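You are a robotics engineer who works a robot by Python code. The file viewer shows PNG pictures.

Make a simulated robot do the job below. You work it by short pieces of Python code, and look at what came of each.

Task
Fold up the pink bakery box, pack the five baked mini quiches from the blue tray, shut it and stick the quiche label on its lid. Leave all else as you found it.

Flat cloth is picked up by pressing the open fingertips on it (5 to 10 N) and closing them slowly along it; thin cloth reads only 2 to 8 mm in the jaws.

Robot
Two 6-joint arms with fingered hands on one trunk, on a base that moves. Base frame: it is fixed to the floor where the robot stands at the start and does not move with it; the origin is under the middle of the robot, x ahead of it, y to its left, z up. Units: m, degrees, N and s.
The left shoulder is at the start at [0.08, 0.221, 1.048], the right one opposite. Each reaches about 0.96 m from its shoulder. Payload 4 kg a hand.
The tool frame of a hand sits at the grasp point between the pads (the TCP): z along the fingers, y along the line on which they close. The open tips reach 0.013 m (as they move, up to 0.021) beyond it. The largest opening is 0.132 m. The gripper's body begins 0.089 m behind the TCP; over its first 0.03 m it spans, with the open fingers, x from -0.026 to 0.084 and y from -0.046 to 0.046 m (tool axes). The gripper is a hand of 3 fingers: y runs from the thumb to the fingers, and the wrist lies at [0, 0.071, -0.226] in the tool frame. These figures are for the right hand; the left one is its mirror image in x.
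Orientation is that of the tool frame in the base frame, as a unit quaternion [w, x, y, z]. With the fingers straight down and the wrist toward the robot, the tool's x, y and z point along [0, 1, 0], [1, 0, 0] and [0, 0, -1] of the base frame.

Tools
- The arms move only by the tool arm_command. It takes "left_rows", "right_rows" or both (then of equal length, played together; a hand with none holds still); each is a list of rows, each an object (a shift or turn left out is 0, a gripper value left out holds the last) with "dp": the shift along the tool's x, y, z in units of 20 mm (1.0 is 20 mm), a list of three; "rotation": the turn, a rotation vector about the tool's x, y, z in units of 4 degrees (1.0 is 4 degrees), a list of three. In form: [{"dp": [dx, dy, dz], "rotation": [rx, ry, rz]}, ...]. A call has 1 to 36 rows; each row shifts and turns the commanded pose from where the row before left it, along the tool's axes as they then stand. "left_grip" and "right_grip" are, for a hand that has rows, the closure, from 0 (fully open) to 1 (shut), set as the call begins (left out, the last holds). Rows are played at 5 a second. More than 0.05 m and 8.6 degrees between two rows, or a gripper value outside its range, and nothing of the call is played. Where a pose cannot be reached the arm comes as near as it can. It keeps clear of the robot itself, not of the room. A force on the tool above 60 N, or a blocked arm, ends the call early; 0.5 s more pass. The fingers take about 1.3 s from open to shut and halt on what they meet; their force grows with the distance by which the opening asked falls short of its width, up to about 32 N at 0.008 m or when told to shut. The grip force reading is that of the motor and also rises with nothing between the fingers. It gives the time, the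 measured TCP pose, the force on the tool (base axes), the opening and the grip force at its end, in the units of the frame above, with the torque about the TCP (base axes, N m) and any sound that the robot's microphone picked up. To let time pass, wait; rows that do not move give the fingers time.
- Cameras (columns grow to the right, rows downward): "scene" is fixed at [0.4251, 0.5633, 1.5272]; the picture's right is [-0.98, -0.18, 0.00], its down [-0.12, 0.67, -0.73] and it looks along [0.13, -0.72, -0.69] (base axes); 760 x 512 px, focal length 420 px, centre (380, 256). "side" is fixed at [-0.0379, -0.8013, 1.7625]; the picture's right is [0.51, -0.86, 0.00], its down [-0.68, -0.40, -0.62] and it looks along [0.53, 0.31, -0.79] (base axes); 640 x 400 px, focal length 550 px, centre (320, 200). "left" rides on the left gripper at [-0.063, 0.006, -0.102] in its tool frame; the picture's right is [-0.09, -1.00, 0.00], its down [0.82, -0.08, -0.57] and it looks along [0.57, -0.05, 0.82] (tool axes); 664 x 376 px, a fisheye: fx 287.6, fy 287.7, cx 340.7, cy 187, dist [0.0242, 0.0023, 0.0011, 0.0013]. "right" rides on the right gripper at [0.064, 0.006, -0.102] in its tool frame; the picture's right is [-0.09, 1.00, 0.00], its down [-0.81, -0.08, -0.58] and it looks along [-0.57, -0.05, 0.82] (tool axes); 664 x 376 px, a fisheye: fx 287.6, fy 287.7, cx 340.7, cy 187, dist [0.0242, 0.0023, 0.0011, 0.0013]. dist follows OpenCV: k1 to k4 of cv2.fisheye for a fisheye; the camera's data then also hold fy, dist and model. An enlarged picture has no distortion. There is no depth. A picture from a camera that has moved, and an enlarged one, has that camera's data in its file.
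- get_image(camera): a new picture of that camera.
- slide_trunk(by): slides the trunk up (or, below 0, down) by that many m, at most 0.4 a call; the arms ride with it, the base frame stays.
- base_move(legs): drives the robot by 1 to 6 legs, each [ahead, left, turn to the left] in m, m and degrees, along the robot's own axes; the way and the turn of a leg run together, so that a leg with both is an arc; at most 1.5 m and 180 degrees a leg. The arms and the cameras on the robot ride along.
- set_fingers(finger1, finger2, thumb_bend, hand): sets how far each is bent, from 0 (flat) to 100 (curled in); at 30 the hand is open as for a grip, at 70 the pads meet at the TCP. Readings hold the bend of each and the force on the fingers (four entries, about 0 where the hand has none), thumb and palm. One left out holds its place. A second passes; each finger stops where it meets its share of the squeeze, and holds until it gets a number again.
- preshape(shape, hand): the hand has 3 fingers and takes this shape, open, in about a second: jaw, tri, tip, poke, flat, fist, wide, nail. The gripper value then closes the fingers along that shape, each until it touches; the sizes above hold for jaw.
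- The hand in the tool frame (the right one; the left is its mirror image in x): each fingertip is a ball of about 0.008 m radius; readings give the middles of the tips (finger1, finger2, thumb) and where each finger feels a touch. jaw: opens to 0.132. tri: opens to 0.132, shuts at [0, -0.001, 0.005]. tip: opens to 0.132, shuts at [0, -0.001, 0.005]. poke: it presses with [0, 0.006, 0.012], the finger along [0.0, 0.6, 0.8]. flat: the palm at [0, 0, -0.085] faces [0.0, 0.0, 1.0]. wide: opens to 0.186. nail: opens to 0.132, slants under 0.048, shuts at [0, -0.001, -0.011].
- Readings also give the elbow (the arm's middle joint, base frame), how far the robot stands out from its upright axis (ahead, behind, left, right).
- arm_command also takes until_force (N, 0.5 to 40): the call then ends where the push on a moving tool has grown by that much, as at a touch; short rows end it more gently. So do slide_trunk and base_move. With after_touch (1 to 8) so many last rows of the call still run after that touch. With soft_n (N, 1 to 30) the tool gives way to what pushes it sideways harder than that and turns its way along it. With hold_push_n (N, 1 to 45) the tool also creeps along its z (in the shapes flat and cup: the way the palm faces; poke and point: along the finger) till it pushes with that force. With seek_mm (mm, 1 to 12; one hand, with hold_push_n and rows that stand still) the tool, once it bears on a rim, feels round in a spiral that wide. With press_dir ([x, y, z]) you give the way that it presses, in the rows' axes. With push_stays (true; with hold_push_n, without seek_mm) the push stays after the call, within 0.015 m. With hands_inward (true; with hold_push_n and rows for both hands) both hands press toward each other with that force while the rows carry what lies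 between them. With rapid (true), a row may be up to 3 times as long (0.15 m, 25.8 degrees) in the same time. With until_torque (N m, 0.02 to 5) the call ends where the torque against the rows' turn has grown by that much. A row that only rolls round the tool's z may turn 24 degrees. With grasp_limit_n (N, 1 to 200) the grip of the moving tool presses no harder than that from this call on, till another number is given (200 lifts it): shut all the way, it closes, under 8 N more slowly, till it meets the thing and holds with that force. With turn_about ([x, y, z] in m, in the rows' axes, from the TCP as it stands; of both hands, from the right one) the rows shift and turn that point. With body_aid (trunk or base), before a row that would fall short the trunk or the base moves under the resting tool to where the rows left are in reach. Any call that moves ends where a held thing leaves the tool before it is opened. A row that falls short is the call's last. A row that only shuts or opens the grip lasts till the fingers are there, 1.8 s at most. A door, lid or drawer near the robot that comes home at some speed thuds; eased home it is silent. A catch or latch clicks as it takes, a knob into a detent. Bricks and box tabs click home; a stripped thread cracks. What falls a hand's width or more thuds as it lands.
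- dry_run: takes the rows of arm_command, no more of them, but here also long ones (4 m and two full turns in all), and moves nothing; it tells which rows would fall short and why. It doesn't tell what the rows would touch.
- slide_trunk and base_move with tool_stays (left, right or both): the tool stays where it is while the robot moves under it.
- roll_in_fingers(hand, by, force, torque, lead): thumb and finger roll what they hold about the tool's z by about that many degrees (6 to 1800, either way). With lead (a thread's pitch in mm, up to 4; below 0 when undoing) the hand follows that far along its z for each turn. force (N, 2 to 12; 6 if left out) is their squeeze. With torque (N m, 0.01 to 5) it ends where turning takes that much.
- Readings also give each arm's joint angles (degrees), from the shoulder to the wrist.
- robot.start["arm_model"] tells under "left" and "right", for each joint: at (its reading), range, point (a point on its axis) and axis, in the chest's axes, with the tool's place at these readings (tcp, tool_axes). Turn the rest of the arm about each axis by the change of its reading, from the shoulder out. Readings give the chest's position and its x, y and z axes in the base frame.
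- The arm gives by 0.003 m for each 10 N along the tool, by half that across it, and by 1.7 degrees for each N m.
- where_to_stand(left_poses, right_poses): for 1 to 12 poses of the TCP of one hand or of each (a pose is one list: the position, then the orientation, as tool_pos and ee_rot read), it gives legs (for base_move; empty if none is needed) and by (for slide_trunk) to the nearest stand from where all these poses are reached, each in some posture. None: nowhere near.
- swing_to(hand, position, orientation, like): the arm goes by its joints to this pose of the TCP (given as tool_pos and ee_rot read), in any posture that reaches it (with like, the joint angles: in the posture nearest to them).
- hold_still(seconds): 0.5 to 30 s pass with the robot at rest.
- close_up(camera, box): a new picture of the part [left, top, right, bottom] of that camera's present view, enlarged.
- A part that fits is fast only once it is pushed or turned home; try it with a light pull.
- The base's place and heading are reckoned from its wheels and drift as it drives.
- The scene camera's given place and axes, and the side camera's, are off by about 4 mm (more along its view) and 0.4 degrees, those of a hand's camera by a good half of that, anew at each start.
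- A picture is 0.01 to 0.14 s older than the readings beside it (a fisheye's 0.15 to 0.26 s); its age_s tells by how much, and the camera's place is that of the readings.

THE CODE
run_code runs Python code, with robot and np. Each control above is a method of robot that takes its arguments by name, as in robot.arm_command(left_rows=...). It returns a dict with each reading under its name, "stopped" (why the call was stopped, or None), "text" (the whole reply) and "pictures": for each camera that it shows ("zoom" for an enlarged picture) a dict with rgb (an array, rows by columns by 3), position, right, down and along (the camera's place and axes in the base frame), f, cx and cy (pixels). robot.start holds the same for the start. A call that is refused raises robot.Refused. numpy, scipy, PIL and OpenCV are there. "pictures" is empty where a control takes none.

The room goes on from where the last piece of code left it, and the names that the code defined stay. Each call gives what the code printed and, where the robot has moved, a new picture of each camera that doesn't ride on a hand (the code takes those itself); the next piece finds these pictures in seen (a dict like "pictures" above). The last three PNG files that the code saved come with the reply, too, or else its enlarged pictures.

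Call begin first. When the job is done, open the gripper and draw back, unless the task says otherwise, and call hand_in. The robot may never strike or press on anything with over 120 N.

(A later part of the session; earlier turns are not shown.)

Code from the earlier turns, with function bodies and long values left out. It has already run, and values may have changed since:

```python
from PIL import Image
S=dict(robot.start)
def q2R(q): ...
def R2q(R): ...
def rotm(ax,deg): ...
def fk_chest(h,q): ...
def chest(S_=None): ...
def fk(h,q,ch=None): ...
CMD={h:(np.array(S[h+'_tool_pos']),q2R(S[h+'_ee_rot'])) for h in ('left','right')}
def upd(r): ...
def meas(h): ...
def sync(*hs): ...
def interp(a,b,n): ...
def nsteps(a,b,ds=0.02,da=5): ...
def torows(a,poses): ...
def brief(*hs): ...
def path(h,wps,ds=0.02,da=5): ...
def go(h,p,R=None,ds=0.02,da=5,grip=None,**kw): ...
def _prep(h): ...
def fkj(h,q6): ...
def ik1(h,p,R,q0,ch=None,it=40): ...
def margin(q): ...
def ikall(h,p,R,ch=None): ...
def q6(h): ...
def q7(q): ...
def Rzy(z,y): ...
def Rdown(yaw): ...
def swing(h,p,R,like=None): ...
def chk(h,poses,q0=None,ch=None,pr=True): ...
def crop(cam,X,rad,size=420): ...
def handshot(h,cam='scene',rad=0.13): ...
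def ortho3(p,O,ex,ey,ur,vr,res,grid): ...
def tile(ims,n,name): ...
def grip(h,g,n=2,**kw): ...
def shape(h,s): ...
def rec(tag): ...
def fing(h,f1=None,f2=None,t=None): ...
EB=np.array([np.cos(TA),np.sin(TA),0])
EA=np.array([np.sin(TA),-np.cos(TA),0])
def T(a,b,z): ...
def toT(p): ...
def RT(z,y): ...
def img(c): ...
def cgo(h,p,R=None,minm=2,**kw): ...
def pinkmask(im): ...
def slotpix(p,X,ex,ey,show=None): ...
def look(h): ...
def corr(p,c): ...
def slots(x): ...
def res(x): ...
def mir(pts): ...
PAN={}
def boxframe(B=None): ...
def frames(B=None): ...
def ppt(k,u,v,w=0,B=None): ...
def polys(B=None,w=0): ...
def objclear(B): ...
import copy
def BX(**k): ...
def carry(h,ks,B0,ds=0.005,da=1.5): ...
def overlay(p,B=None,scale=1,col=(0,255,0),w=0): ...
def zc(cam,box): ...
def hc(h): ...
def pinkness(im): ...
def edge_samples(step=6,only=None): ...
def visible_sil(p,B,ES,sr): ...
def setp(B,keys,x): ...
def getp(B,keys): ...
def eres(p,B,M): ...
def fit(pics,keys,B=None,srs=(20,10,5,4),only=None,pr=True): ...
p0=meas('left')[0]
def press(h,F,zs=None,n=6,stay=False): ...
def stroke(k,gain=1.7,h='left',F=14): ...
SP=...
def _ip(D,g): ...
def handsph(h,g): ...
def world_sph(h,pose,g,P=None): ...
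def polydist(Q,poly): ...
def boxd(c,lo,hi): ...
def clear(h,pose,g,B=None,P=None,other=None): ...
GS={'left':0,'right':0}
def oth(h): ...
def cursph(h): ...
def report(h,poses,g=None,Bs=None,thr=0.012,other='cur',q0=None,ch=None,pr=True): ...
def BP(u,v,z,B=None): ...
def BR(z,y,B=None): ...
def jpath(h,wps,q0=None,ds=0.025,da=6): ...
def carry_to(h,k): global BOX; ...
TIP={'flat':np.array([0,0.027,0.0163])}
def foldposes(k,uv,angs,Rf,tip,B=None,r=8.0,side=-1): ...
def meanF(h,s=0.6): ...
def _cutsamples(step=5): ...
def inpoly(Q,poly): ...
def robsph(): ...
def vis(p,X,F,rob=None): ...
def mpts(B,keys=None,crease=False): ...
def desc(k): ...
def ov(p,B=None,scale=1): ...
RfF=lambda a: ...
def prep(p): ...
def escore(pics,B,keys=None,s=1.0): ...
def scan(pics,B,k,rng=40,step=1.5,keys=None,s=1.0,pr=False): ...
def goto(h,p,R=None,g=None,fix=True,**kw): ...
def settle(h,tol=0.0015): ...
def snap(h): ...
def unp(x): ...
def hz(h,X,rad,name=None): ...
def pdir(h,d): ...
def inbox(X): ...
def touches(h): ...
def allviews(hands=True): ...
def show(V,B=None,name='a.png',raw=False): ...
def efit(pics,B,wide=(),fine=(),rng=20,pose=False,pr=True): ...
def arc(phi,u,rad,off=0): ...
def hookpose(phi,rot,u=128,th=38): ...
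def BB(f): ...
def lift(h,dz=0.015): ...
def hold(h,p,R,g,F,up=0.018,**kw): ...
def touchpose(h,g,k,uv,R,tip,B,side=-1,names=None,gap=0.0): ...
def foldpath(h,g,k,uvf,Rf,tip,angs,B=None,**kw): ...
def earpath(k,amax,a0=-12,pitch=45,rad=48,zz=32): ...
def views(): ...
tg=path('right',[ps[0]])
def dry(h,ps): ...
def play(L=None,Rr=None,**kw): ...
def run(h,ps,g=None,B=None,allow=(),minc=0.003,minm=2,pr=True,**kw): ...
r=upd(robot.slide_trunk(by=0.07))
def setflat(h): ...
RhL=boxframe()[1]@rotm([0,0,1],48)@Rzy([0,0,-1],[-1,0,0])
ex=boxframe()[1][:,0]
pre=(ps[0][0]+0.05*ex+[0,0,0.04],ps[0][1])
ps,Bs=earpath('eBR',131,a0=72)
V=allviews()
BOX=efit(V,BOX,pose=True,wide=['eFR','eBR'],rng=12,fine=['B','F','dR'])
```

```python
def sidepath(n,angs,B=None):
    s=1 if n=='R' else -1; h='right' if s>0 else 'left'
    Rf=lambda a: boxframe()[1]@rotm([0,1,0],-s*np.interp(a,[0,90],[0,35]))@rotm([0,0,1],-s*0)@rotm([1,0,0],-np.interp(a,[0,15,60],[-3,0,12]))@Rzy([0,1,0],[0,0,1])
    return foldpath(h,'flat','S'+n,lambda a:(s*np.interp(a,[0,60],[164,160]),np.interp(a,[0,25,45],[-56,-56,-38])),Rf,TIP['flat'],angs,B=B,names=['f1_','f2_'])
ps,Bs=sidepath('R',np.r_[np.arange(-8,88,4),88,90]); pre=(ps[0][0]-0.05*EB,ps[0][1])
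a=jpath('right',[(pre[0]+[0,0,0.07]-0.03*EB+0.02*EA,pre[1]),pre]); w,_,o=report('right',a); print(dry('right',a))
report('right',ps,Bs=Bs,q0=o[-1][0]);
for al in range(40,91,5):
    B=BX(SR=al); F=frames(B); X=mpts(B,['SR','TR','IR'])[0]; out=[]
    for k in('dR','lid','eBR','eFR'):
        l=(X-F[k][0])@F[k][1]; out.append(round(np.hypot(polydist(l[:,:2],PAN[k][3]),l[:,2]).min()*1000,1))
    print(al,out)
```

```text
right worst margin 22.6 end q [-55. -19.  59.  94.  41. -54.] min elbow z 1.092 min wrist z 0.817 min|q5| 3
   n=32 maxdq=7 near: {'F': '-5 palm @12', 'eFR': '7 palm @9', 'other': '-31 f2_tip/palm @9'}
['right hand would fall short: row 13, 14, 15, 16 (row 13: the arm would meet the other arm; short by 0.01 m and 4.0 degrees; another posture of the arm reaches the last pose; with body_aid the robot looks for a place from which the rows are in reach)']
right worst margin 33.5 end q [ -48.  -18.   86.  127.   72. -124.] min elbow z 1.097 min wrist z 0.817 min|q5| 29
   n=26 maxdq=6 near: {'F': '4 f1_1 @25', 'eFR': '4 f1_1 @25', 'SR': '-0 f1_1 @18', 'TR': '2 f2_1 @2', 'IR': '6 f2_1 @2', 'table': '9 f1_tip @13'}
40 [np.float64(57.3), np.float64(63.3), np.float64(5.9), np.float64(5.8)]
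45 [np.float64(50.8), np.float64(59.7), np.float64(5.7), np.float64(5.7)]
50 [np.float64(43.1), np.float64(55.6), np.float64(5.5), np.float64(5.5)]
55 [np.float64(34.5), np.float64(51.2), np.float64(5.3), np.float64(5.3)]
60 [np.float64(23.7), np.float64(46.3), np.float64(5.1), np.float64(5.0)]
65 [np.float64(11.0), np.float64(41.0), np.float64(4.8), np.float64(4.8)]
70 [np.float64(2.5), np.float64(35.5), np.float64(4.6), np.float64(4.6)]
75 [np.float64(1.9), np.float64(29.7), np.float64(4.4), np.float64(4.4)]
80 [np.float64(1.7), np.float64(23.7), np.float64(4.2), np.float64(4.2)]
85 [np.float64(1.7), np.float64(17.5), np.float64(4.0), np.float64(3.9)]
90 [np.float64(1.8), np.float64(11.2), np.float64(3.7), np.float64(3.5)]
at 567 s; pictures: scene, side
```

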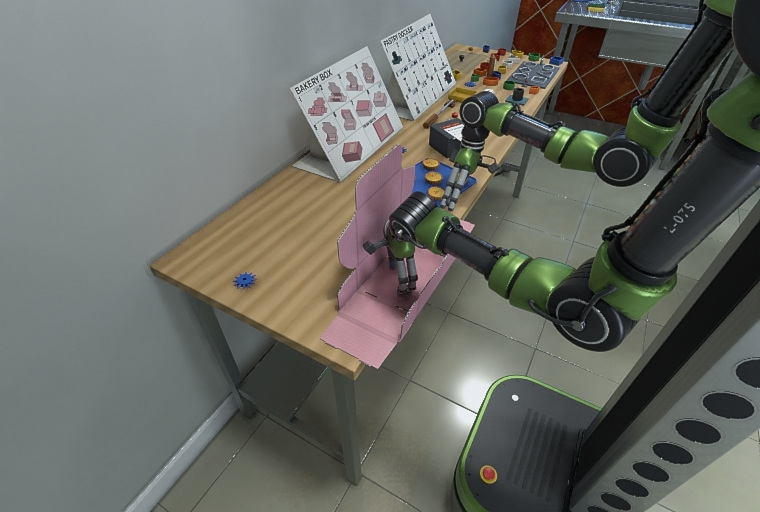

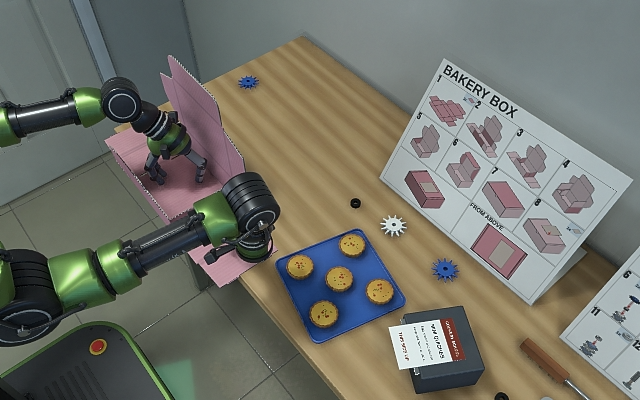

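```python
def sidepath(n,angs,B=None,yw=35,rl=25):
    s=1 if n=='R' else -1; h='right' if s>0 else 'left'
    Rf=lambda a: boxframe()[1]@rotm([0,1,0],-s*np.interp(a,[0,90],[0,rl]))@rotm([0,0,1],s*yw)@rotm([1,0,0],-np.interp(a,[0,15,60],[-3,0,20]))@Rzy([0,1,0],[0,0,1])
    return foldpath(h,'flat','S'+n,lambda a:(s*np.interp(a,[0,60],[164,163]),np.interp(a,[0,25,50],[-57,-57,-25])),Rf,TIP['flat'],angs,B=B,names=['f1_','f2_'])
for yw in(20,35,50):
    ps,Bs=sidepath('R',np.r_[np.arange(-8,88,4),88,90],yw=yw); pre=(ps[0][0]-0.045*EB+0.01*EA,ps[0][1])
    a=path('right',[(CMD['right'][0]-0.11*EB,None),(pre[0]+[0,0,0.05]-0.02*EB,pre[1]),pre,ps[0]]); print('yw',yw); w,_,o=report('right',a); print(dry('right',a))
    report('right',ps,Bs=Bs,q0=o[-1][0]); print(dry('right',a+ps))
for psi,u,v in((30,-45,8),(25,-45,8),(20,-45,6)):
    R=boxframe()[1]@rotm([0,0,1],psi)@Rzy([0,0,-1],[-1,0,0]); cl=clear('left',(BP(u,v,13),R),0.5); print(psi,{k:(round(x[0]*1000),x[1]) for k,x in cl.items() if x[0]<0.012},round(ikall('left',BP(u,v,13),R)[0][1]))
```

```text
yw 20
right worst margin 17.6 end q [  -1.  -17.   57.  126.  -18. -139.] min elbow z 1.092 min wrist z 0.816 min|q5| 18
   n=29 maxdq=20 near: {'SR': '10 f2_1 @28', 'TR': '11 f2_1 @28'}
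["right hand would fall short: row 13, 14, 15, 16, 17, 18, 19, 20, 21, 22, 23 (row 13: the arm would meet the robot's body; short by 0.005 m and 5.0 degrees; another posture of the arm reaches the last pose; with body_aid the robot looks for a place from which the rows are in reach)"]
right worst margin 33.5 end q [-30. -23. 102. -28. -63.  14.] min elbow z 1.099 min wrist z 0.816 min|q5| 11
   n=26 maxdq=23 near: {'F': '8 f1_0 @25', 'eFR': '5 f1_1 @25', 'SR': '-0 f1_1 @8', 'TR': '-1 f1_0 @20', 'IR': '-0 f1_0 @20'}
["right hand would fall short: row 9, 10, 11, 12, 13, 14, 15, 16, 17, 18, 19, 20, 21, 22, 23, 24, 25, 26, 27, 28, 29, 30, 31, 32, 33, 34, 35, 36 (row 9: the arm would meet the robot's body; short by 0.006 m and 6.0 degrees; another posture of the arm reaches the last pose; with body_aid the robot looks for a place from which the rows are in reach)"]
yw 35
right worst margin 17.6 end q [  20.  -12.   54.   85.  -40. -123.] min elbow z 1.092 min wrist z 0.817 min|q5| 40
   n=27 maxdq=7 near: {'SR': '10 f2_1 @26', 'TR': '9 f2_1 @26', 'IR': '9 f2_1 @26'}
["right hand would fall short: row 15, 16, 17, 18, 19, 20, 21 (row 15: the arm would meet the robot's body; short by 0.006 m and 5.0 degrees; another posture of the arm reaches the last pose; with body_aid the robot looks for a place from which the rows are in reach)"]
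right worst margin 41.7 end q [-17. -23. 105. -15. -62. -18.] min elbow z 1.094 min wrist z 0.817 min|q5| 37
   n=26 maxdq=8 near: {'eFR': '5 f1_tip @25', 'SR': '-0 f1_1 @11', 'TR': '-1 f2_1 @0', 'IR': '-2 f2_1 @0'}
["right hand would fall short: row 11, 12, 13, 14, 15, 16 (row 11: the arm would meet the robot's body; short by 0.011 m and 9.0 degrees; another posture of the arm reaches the last pose; with body_aid the robot looks for a place from which the rows are in reach)"]
yw 50
right worst margin 17.6 end q [  28.   -4.   46.   70.  -56. -126.] min elbow z 1.092 min wrist z 0.817 min|q5| 56
   n=25 maxdq=8 near: {'SR': '10 f1_1 @24', 'TR': '9 f2_1 @24', 'IR': '8 f2_1 @24', 'table': '10 f2_tip @24'}
[]
right worst margin 41.5 end q [ -7. -19. 106.  -4. -68. -46.] min elbow z 1.092 min wrist z 0.817 min|q5| 55
   n=26 maxdq=5 near: {'eFR': '5 f1_tip @25', 'SR': '-0 f2_1 @0', 'TR': '-2 f2_1 @0', 'IR': '-5 f2_1 @0', 'table': '10 f2_tip @0'}
[]
30 {'base': (-1, 'f1_tip'), 'SL': (11, 'f1_2'), 'lid': (-10, 'cam'), 'dL': (-4, 'cam'), 'table': (1, 'f1_tip')} 49
25 {'base': (-1, 'f1_tip'), 'SL': (11, 'f1_2'), 'lid': (-13, 'cam'), 'dL': (-2, 'cam'), 'table': (1, 'f1_tip')} 50
20 {'base': (-1, 'f1_tip'), 'SL': (10, 'f1_2'), 'lid': (-14, 'cam'), 'dL': (3, 'cam'), 'table': (1, 'f1_tip')} 47
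at 567 s; pictures: scene, side
```

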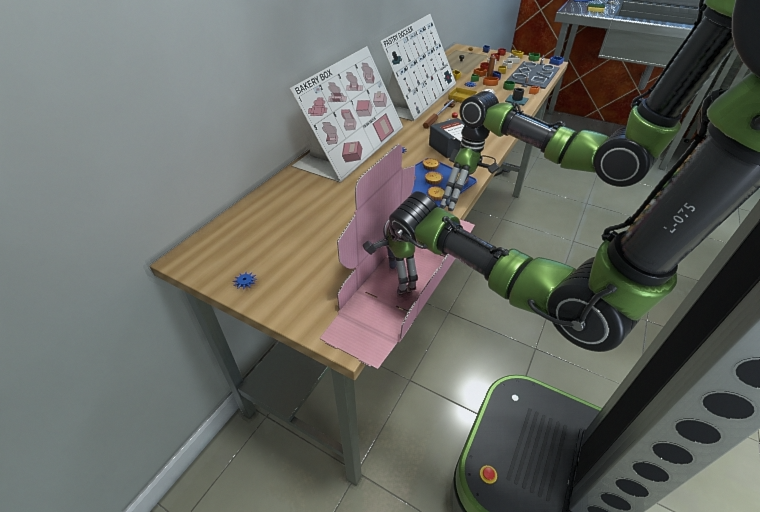

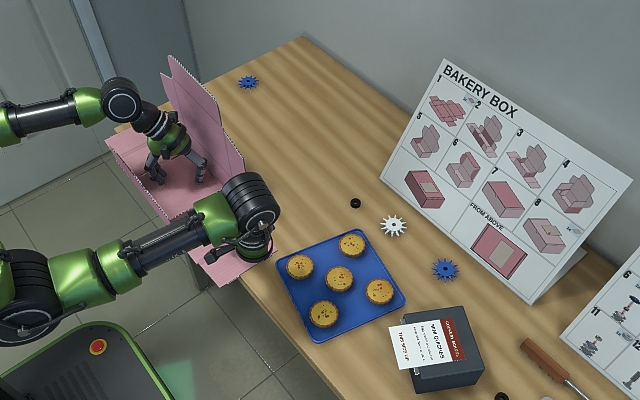

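```python
run('right',a,pr=False); settle('right')
for i,j in((0,7),(7,12),(12,16)):
    play(Rr=ps[i:j]); print(Bs[j-1]['ang']['SR'],meanF('right'))
V=allviews(); Bt=efit(V,Bs[15],wide=['SR','IR'],rng=14,fine=['TR','B','dR','eBR','eFR','F']); show(V,Bt)
Image.fromarray(crop('side',BP(150,70,120),0.09)['rgb']).save('b.png')
```

```text
16 (array([ 0. ,  0. , -1.5]), [0.0, 0.0, 0.0, 0.0, 0.1, 0.0])
36 (array([ 0.9,  0.1, -1.6]), [0.0, 0.0, 0.0, 0.0, 0.0, 0.1])
52 (array([-0.3,  0.5, -2.4]), [0.1, 0.0, 0.0, 0.0, 0.0, 0.0])
efit {'SR': 50.3, 'IR': 0.7, 'TR': -0.3, 'B': 90.4, 'dR': 1.1, 'eBR': 92.9, 'eFR': 90.5, 'F': 87.4}
at 580 s; pictures: scene, side, a.png, b.png
```

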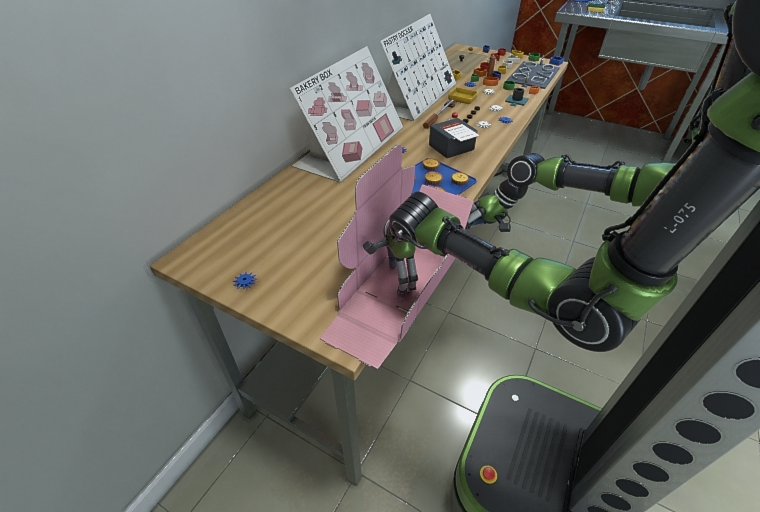

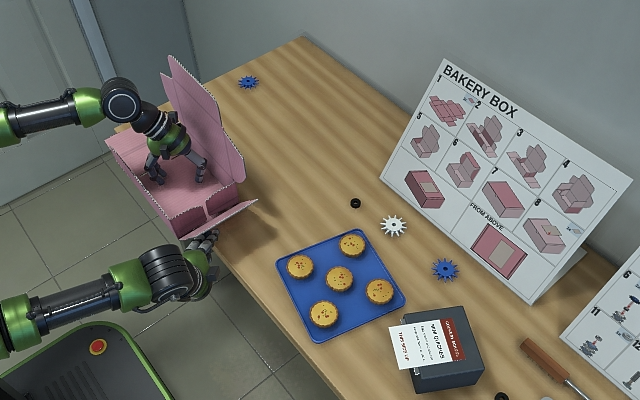

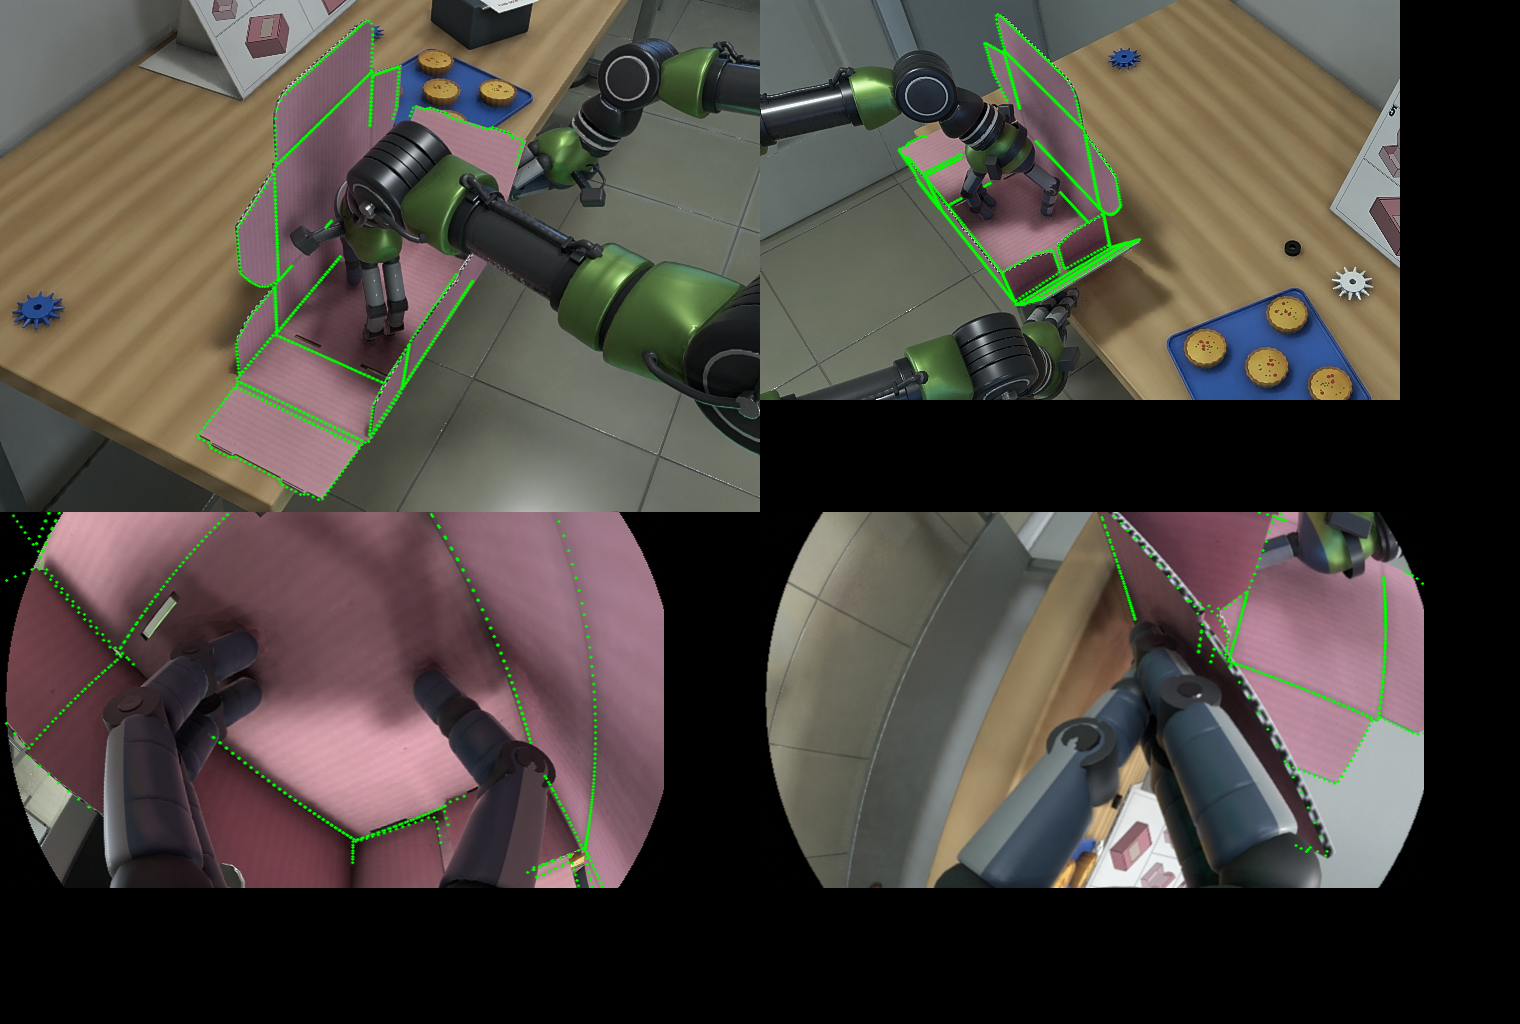

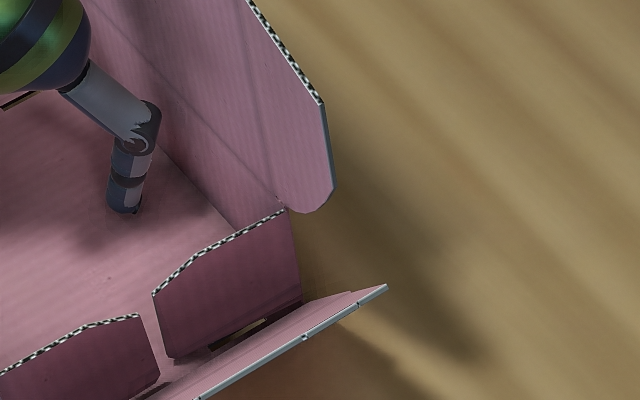

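```python
for i,j in((16,18),(18,20),(20,22),(22,24),(24,26)):
    play(Rr=ps[i:j]); F_=meanF('right'); print(Bs[j-1]['ang']['SR'],F_)
    if np.linalg.norm(F_[0])>6: break
V=allviews(); Bt=efit(V,Bs[j-1],wide=['SR'],rng=10,fine=['IR','B','dR','F']); show(V,Bt)
Image.fromarray(crop('side',BP(110,20,80),0.09)['rgb']).save('b.png')
```

```text
60 (array([ 0.6,  0.6, -1.2]), [0.0, 0.1, 0.0, 0.0, 0.0, 0.0])
68 (array([ 2. ,  0.3, -1.6]), [0.0, 0.0, 0.0, 0.0, 0.1, 0.1])
76 (array([ 2.1,  1. , -0.7]), [0.0, 0.0, 0.0, 0.0, 0.0, 0.0])
84 (array([ 0.6,  0. , -1. ]), [0.1, 0.0, 0.0, 0.1, 0.1, 0.0])
90 (array([ 2.1, -0.8,  0. ]), [0.0, 0.0, 0.0, 0.1, 0.0, 0.0])
efit {'SR': 89.6, 'IR': -0.2, 'B': 90.4, 'dR': 0.6, 'F': 87.3}
at 589 s; pictures: scene, side, a.png, b.png
```

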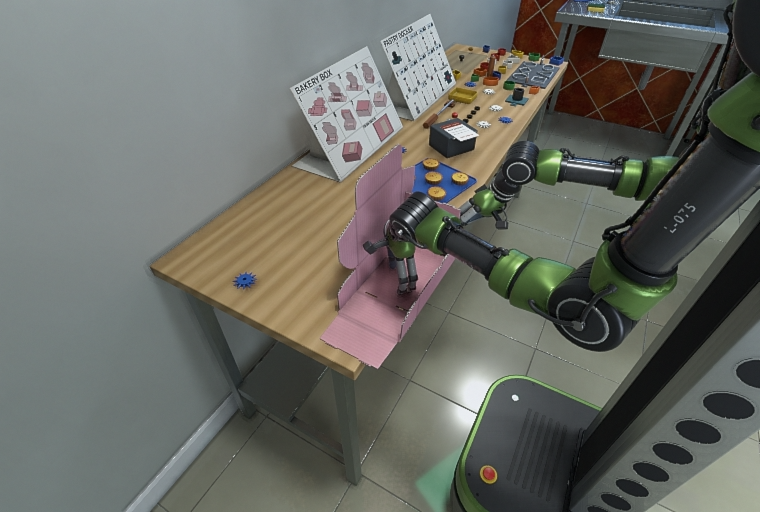

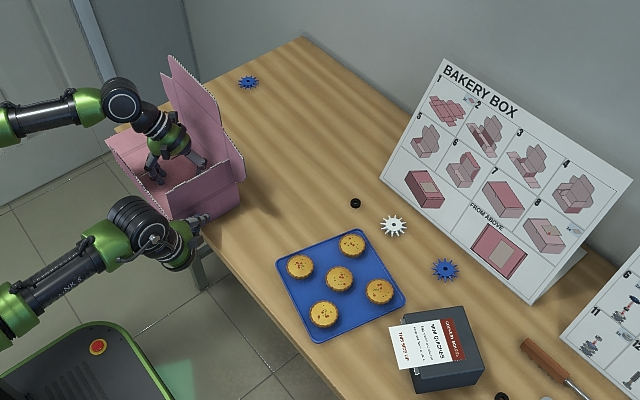

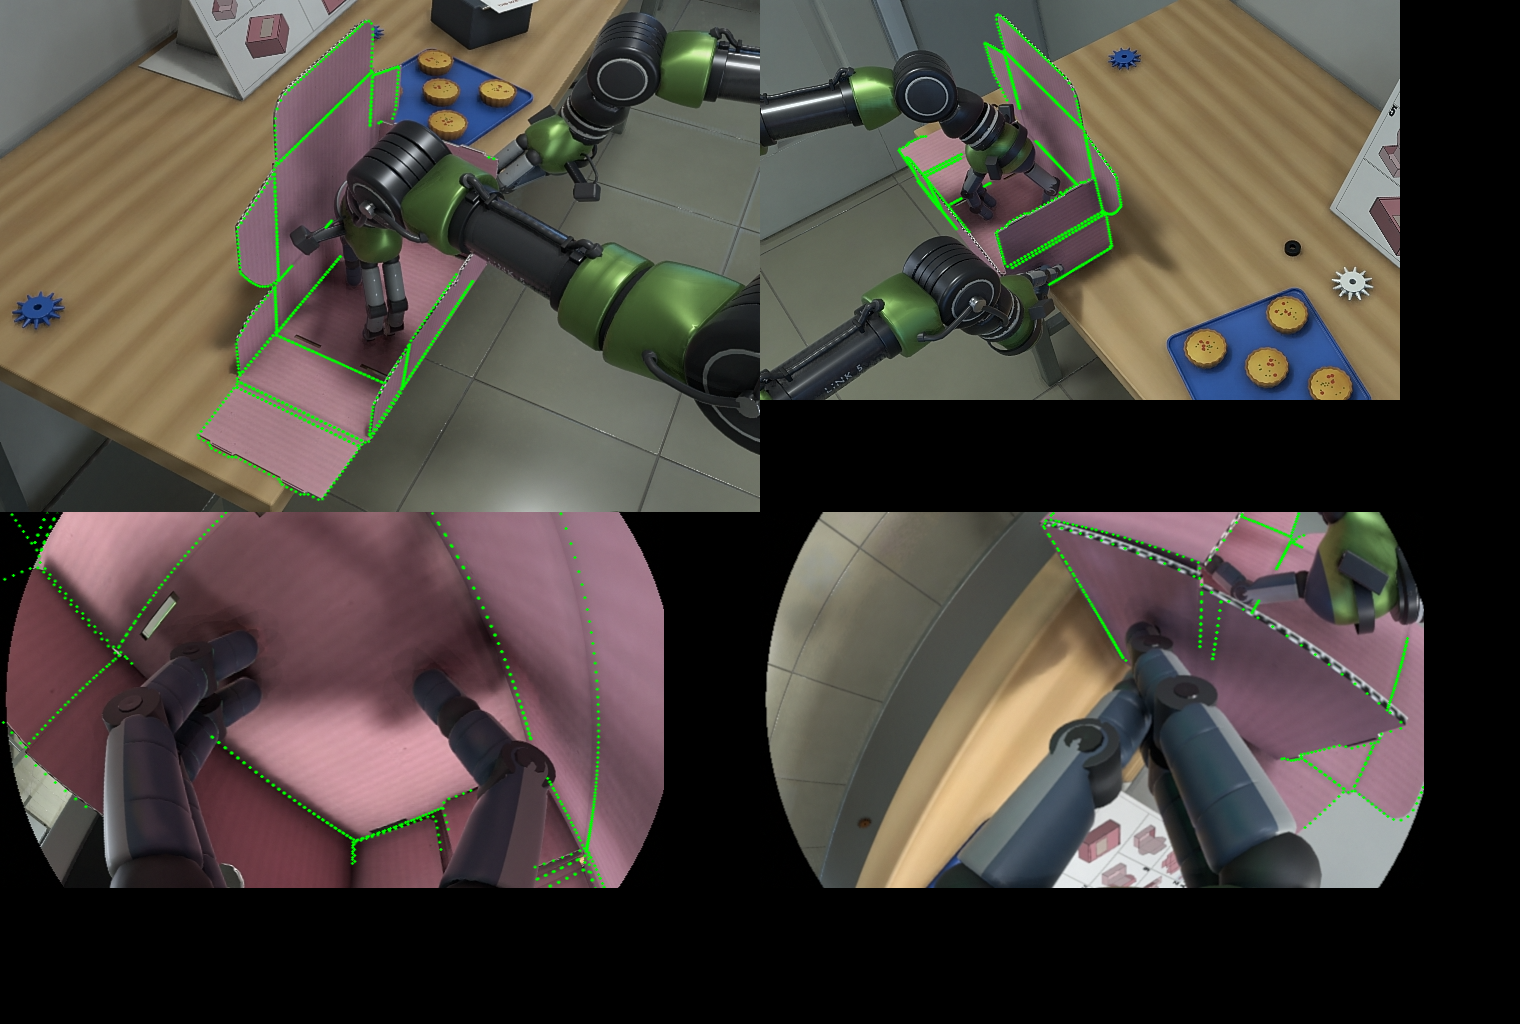

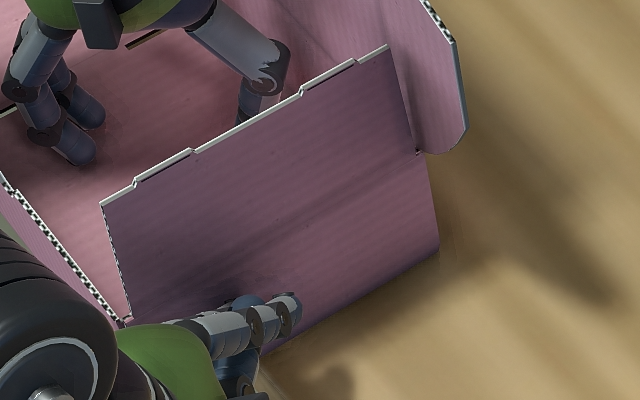

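```python
BOX['ang'].update(B=90.4,F=87.5,dR=1,eBR=96,eFR=92)
play(Rr=ps[12:][::-2]); BOX['ang']['SR']=57
run('right',path('right',[(CMD['right'][0]-0.10*EB+0.05*EA,None)]),allow=('SR','TR','IR'),pr=False)
shape('right','jaw'); grip('right',0.56,n=4); GS['right']=0.56
V=allviews(); BOX=efit(V,BOX,wide=['SR'],rng=12,fine=['IR']); show(V)
def tipy(g): return np.interp(g,[0,0.5,0.9,1],[0.0745,0.0415,0.015,0.008])
def rollplan(n,split=0.5,B0=None,states=None):
    s=1 if n=='R' else -1; h='right' if s>0 else 'left'; out=[]; B0=B0 or BOX; a0=B0['ang']['S'+n]
    if states is None:
        states=[(a,0) for a in np.arange(a0-10,88,4)]+[(90,f) for f in np.arange(0,181,7.5)]
    for al,f in states:
        B=copy.deepcopy(B0); B['ang'].update({'S'+n:al,'T'+n:f*split,'I'+n:f*(1-split)})
        rad=np.interp(f,[0,120,180],[52,52,46]); t0,Rb=boxframe(B)
        fc=inbox(ppt('I'+n,s*(189+rad),0,-9.35,B)); fc=np.array([s*fc[0],fc[2]])
        if f>=90:
            tc=np.array([108+9.35+0.5,np.interp(f,[90,120,150,180],[55,47,36,29])]); d=tc-fc
            th=np.degrees(np.arctan2(-d[1],d[0])); g=float(np.interp(-np.linalg.norm(d)/2000,[-0.0745,-0.0415,-0.015,-0.008],[0,0.5,0.9,1]))
        else: g=0.56; th=np.interp(al+f,[45,90,135,180],[55,38,32,27])
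        R=Rb@rotm([0,1,0],s*th)@Rzy([0,0,-1],[-s,0,0])
        ps_=touchpose(h,g,'I'+n,(s*(189+rad),0),R,np.array([0,tipy(g),0.0047]),B,names=['f1_','f2_'])
        out.append((ps_,g,B,al,f,th))
    return out
RP_=rollplan('R')
print([(round(o[3]),round(o[4]),round(o[1],2),round(o[5])) for o in RP_])
p0=RP_[0][0]; a=path('right',[(CMD['right'][0]+[0,0,0.08]+0.05*EA,None),(p0[0]+0.05*EA+[0,0,0.01],p0[1]),p0])
w,_,o=report('right',a); print(dry('right',a))
report('right',[x[0] for x in RP_],g=[x[1] for x in RP_],Bs=[x[2] for x in RP_],q0=o[-1][0]); print(dry('right',a+[x[0] for x in RP_]))
```

```text
Traceback (most recent call last):
  File "code68", line 3, in <module>
    run('right',path('right',[(CMD['right'][0]-0.10*EB+0.05*EA,None)]),allow=('SR','TR','IR'),pr=False)
    ~~~^^^^^^^^^^^^^^^^^^^^^^^^^^^^^^^^^^^^^^^^^^^^^^^^^^^^^^^^^^^^^^^^^^^^^^^^^^^^^^^^^^^^^^^^^^^^^^^^
  File "code62", line 26, in run
    if d: raise RuntimeError('not played: %s'%d)
          ^^^^^^^^^^^^^^^^^^^^^^^^^^^^^^^^^^^^^^
RuntimeError: not played: ["right hand would fall short: row 4, 5, 6 (row 4: the arm would meet the robot's body; short by 0.017 m and 0.0 degrees; the last pose is in reach with the trunk moved by 0.05 m; with body_aid the robot looks for a place from which the rows are in reach)"]
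at 591 s; pictures: scene, side
```

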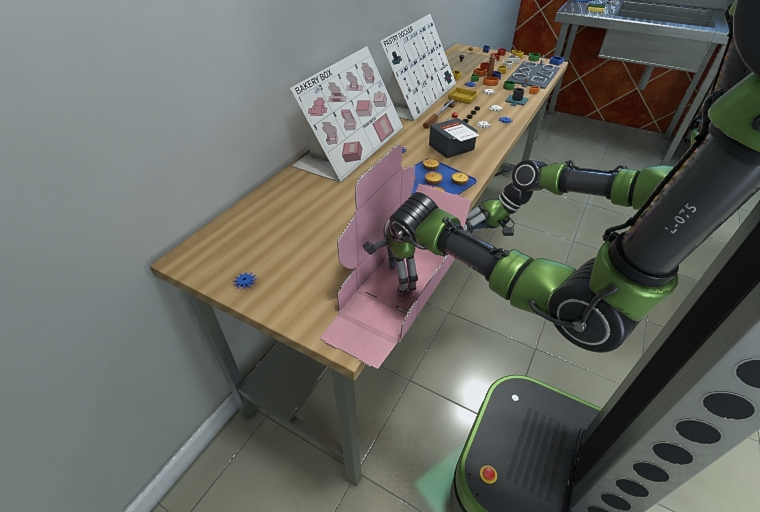

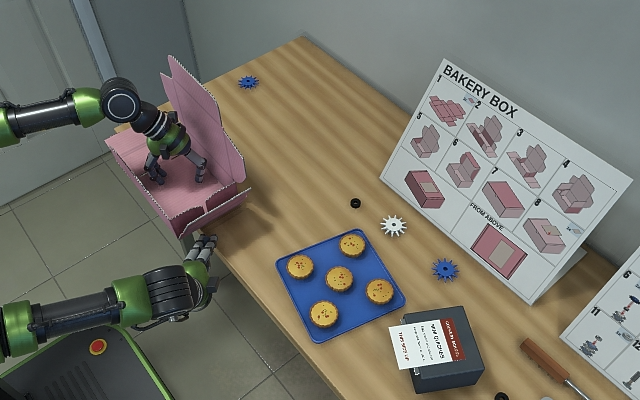

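```python
BOX['ang']['SR']=62
Rs=boxframe()[1]@rotm([0,1,0],50)@Rzy([0,0,-1],[-1,0,0])
run('right',path('right',[(CMD['right'][0]+0.06*EA+[0,0,0.02],None),(BP(255,-25,110),Rs)]),allow=('SR','TR','IR'))
shape('right','jaw'); grip('right',0.56,n=4); GS['right']=0.56; settle('right')
V=allviews(); BOX=efit(V,BOX,wide=['SR'],rng=12,fine=['IR']); show(V)
def tipy(g): return np.interp(g,[0,0.5,0.9,1],[0.0745,0.0415,0.015,0.008])
def rollplan(n,split=0.5,B0=None,states=None):
    s=1 if n=='R' else -1; h='right' if s>0 else 'left'; out=[]; B0=B0 or BOX; a0=B0['ang']['S'+n]
    if states is None:
        states=[(a,0) for a in np.arange(a0-6,88,4)]+[(90,f) for f in np.arange(0,181,7.5)]
    for al,f in states:
        B=copy.deepcopy(B0); B['ang'].update({'S'+n:al,'T'+n:f*split,'I'+n:f*(1-split)})
        rad=np.interp(f,[0,120,180],[52,52,46]); t0,Rb=boxframe(B)
        fc=inbox(ppt('I'+n,s*(189+rad),0,-9.35,B)); fc=np.array([s*fc[0],fc[2]])
        if f>=90:
            tc=np.array([108+9.35+0.5,np.interp(f,[90,120,150,180],[55,47,36,29])]); d=tc-fc
            th=np.degrees(np.arctan2(-d[1],d[0])); g=float(np.interp(-np.linalg.norm(d)/2000,[-0.0745,-0.0415,-0.015,-0.008],[0,0.5,0.9,1]))
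        else: g=0.56; th=np.interp(al+f,[45,90,135,180],[55,38,32,27])
        R=Rb@rotm([0,1,0],s*th)@Rzy([0,0,-1],[-s,0,0])
        ps_=touchpose(h,g,'I'+n,(s*(189+rad),0),R,np.array([0,tipy(g),0.0047]),B,names=['f1_','f2_'])
        out.append((ps_,g,B,al,f,th))
    return out
RP_=rollplan('R')
print([(round(o[3]),round(o[4]),round(o[1],2),round(o[5])) for o in RP_])
p0=RP_[0][0]; a=path('right',[(p0[0]+0.02*EA,p0[1]),p0])
w,_,o=report('right',a); print(dry('right',a))
report('right',[x[0] for x in RP_],g=[x[1] for x in RP_],Bs=[x[2] for x in RP_],q0=o[-1][0]); print(dry('right',a+[x[0] for x in RP_]))
```

```text
right worst margin 13.1 end q [  20.    4.   94.   10. -102. -107.] min elbow z 1.092 min wrist z 0.973 min|q5| 59
   n=13 maxdq=5 near: {}
efit {'SR': 59.8, 'IR': -0.1}
[(54, 0, 0.56, 52), (58, 0, 0.56, 50), (62, 0, 0.56, 49), (66, 0, 0.56, 47), (70, 0, 0.56, 46), (74, 0, 0.56, 44), (78, 0, 0.56, 43), (82, 0, 0.56, 41), (86, 0, 0.56, 40), (90, 0, 0.56, 38), (90, 8, 0.56, 37), (90, 15, 0.56, 36), (90, 22, 0.56, 35), (90, 30, 0.56, 34), (90, 38, 0.56, 33), (90, 45, 0.56, 32), (90, 52, 0.56, 31), (90, 60, 0.56, 30), (90, 68, 0.56, 30), (90, 75, 0.56, 29), (90, 82, 0.56, 28), (90, 90, 0.56, 27), (90, 98, 0.57, 22), (90, 105, 0.58, 19), (90, 112, 0.6, 15), (90, 120, 0.62, 11), (90, 128, 0.65, 8), (90, 135, 0.68, 6), (90, 142, 0.72, 4), (90, 150, 0.75, 2), (90, 158, 0.8, 0), (90, 165, 0.84, -2), (90, 172, 0.88, -3), (90, 180, 0.93, -2)]
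right worst margin 15.7 end q [  16.    7.   83.   11.  -94. -105.] min elbow z 1.099 min wrist z 1.067 min|q5| 94
   n=4 maxdq=4 near: {'tray': '-1 th_2 @2'}
[]
right worst margin 8.1 end q [ -28.   14.   73.  -38. -106.  -66.] min elbow z 1.098 min wrist z 1.059 min|q5| 94
   n=34 maxdq=4 near: {'eBR': '-3 f2_tip @33', 'eFR': '1 f1_tip @33', 'SR': '-1 th_tip @33', 'TR': '7 th_tip @19', 'IR': '-0 f1_tip @17', 'tray': '4 th_1 @0', 'other': '7 wrist/wrist @32'}
[]
at 598 s; pictures: scene, side, a.png
```

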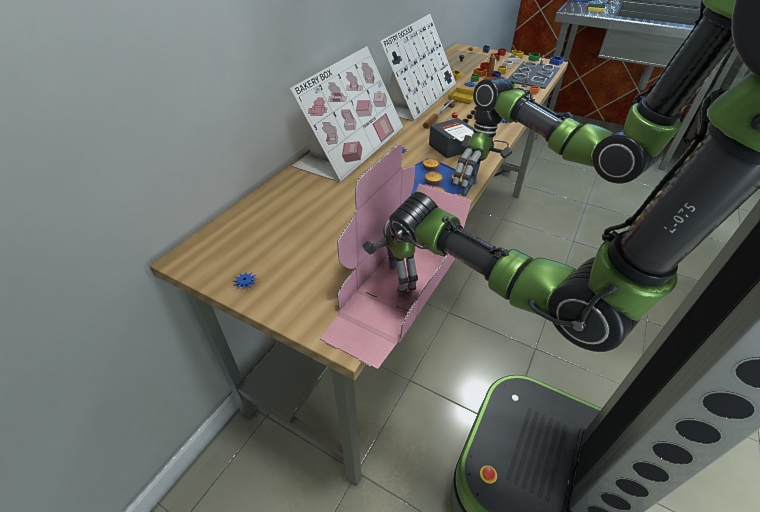

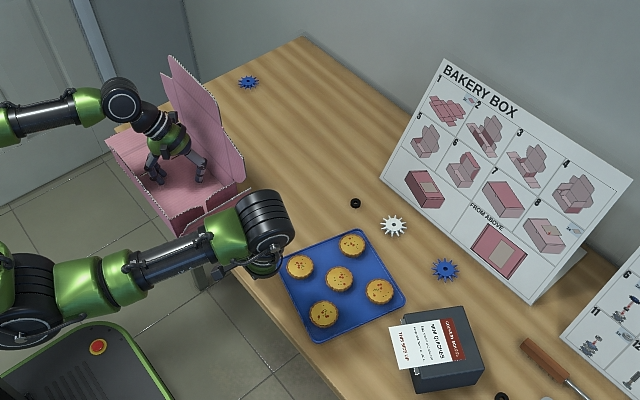

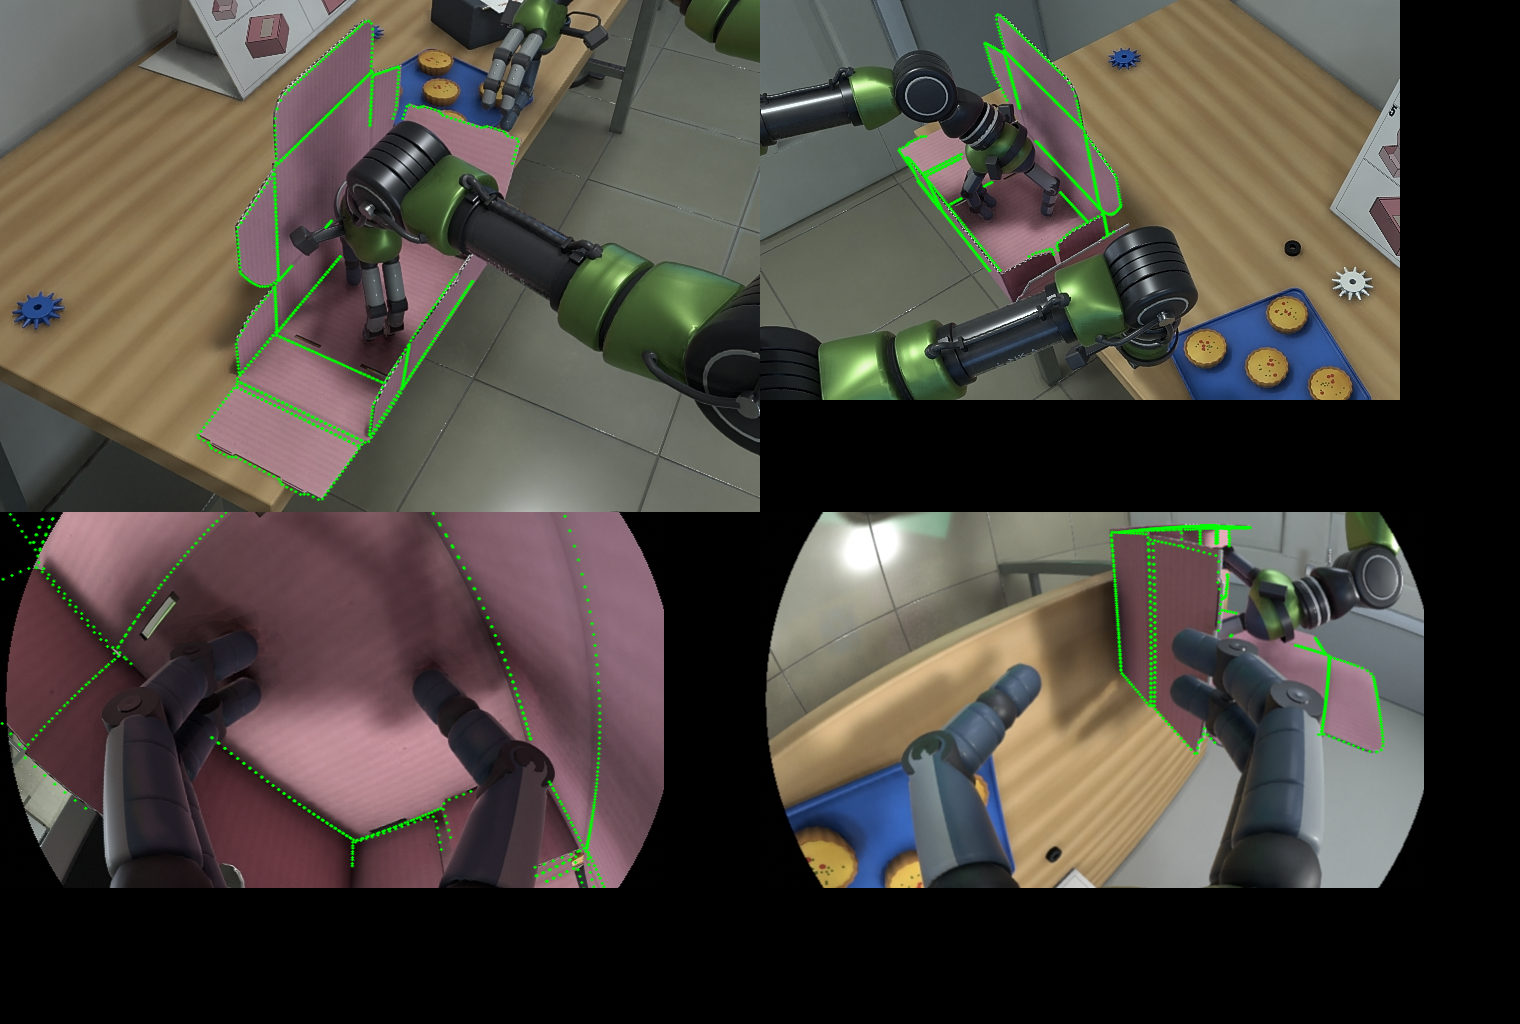

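```python
def rollplan(n,split=0.5,B0=None,states=None,thmin=7,sq=0.5):
    s=1 if n=='R' else -1; h='right' if s>0 else 'left'; out=[]; B0=B0 or BOX; a0=B0['ang']['S'+n]
    if states is None:
        states=[(a,0) for a in np.arange(a0-3,88,4)]+[(90,f) for f in np.arange(0,181,7.5)]
    for al,f in states:
        sp=split(f) if callable(split) else split
        B=copy.deepcopy(B0); B['ang'].update({'S'+n:al,'T'+n:f*sp,'I'+n:f*(1-sp)})
        rad=np.interp(f,[0,120,180],[52,52,44]); t0,Rb=boxframe(B)
        fc=inbox(ppt('I'+n,s*(189+rad),0,-9.35,B)); fc=np.array([s*fc[0],fc[2]])
        if f>=90:
            du=108+9.35+sq-fc[0]; tz=min(np.interp(f,[90,120,150,180],[55,47,36,29]),fc[1]-du*np.tan(np.radians(thmin)))
            d=np.array([du,tz-fc[1]])
            th=np.degrees(np.arctan2(-d[1],d[0])); g=float(np.interp(-np.linalg.norm(d)/2000,[-0.0745,-0.0415,-0.015,-0.008],[0,0.5,0.9,1]))
        else: g=0.56; th=np.interp(al+f,[45,90,135,180],[52,38,32,27])
        R=Rb@rotm([0,1,0],s*th)@Rzy([0,0,-1],[-s,0,0])
        ps_=touchpose(h,g,'I'+n,(s*(189+rad),0),R,np.array([0,tipy(g),0.0047]),B,names=['f1_','f2_'])
        out.append((ps_,g,B,al,f,th))
    return out
RP_=rollplan('R'); p0=RP_[0][0]
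goto('right',p0[0]+0.012*EA+[0,0,0.012],p0[1],pr=True); goto('right',*p0,allow=('IR',),minc=0.002)
def rollto(h,RPl,i0,fmax,Fmax=12):
    i=i0
    while i<len(RPl) and RPl[i][4]<=fmax:
        j=i+1
        while j<len(RPl) and RPl[j][4]<=fmax and j-i<3 and abs(RPl[j][1]-GS[h])<0.024 and abs(RPl[i][1]-GS[h])<0.024: j+=1
        kw={}
        if abs(RPl[j-1][1]-GS[h])>=0.024: GS[h]=RPl[j-1][1]; kw[h+'_grip']=GS[h]; kw['grasp_limit_n']=25
        ps_=path(h,[x[0] for x in RPl[i:j]],ds=0.006,da=3)
        r=play(**{('L' if h=='left' else 'Rr'):ps_},**kw); F_=meanF(h,0.5); print(round(RPl[j-1][3]),RPl[j-1][4],F_,S[h+'_width']); i=j
        if r['stopped'] or np.linalg.norm(F_[0])>Fmax or max(F_[1])>22: print('halt'); break
    return i
ii=rollto('right',RP_,0,45)
V=allviews(); Bt=efit(V,RP_[ii-1][2],wide=['IR'],rng=14,fine=['SR','TR','F','B']); show(V,Bt)
Image.fromarray(hz('right',BP(105,-70,85),0.035)['rgb']).save('b.png')
```

```text
right worst margin 15.5 end q [  16.    7.   88.    8.  -97. -104.] min elbow z 1.099 min wrist z 1.093 min|q5| 97
   n=2 maxdq=3 near: {}
65 0 (array([ 0. , -0.4, -0.2]), [0.0, 0.1, 0.1, 0.0, 0.1, 0.0]) 0.0581
77 0 (array([ 0.4, -0.9,  0.3]), [0.1, 0.4, 0.0, 0.0, 0.1, 0.0]) 0.0577
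90 0.0 (array([0.4, 0.3, 0.7]), [0.0, 0.7, 0.0, 0.0, 0.1, 0.0]) 0.0583
90 22.5 (array([ 2. ,  0.1, -0.2]), [0.5, 0.8, 0.1, 0.0, 0.0, 0.1]) 0.0578
90 45.0 (array([ 1.6, -0.5,  1.6]), [0.0, 2.4, 0.0, 0.1, 0.0, 0.0]) 0.0584
efit {'IR': 21.3, 'SR': 90.3, 'TR': 22.2, 'F': 88.3, 'B': 90.3}
at 612 s; pictures: scene, side, a.png, b.png
```

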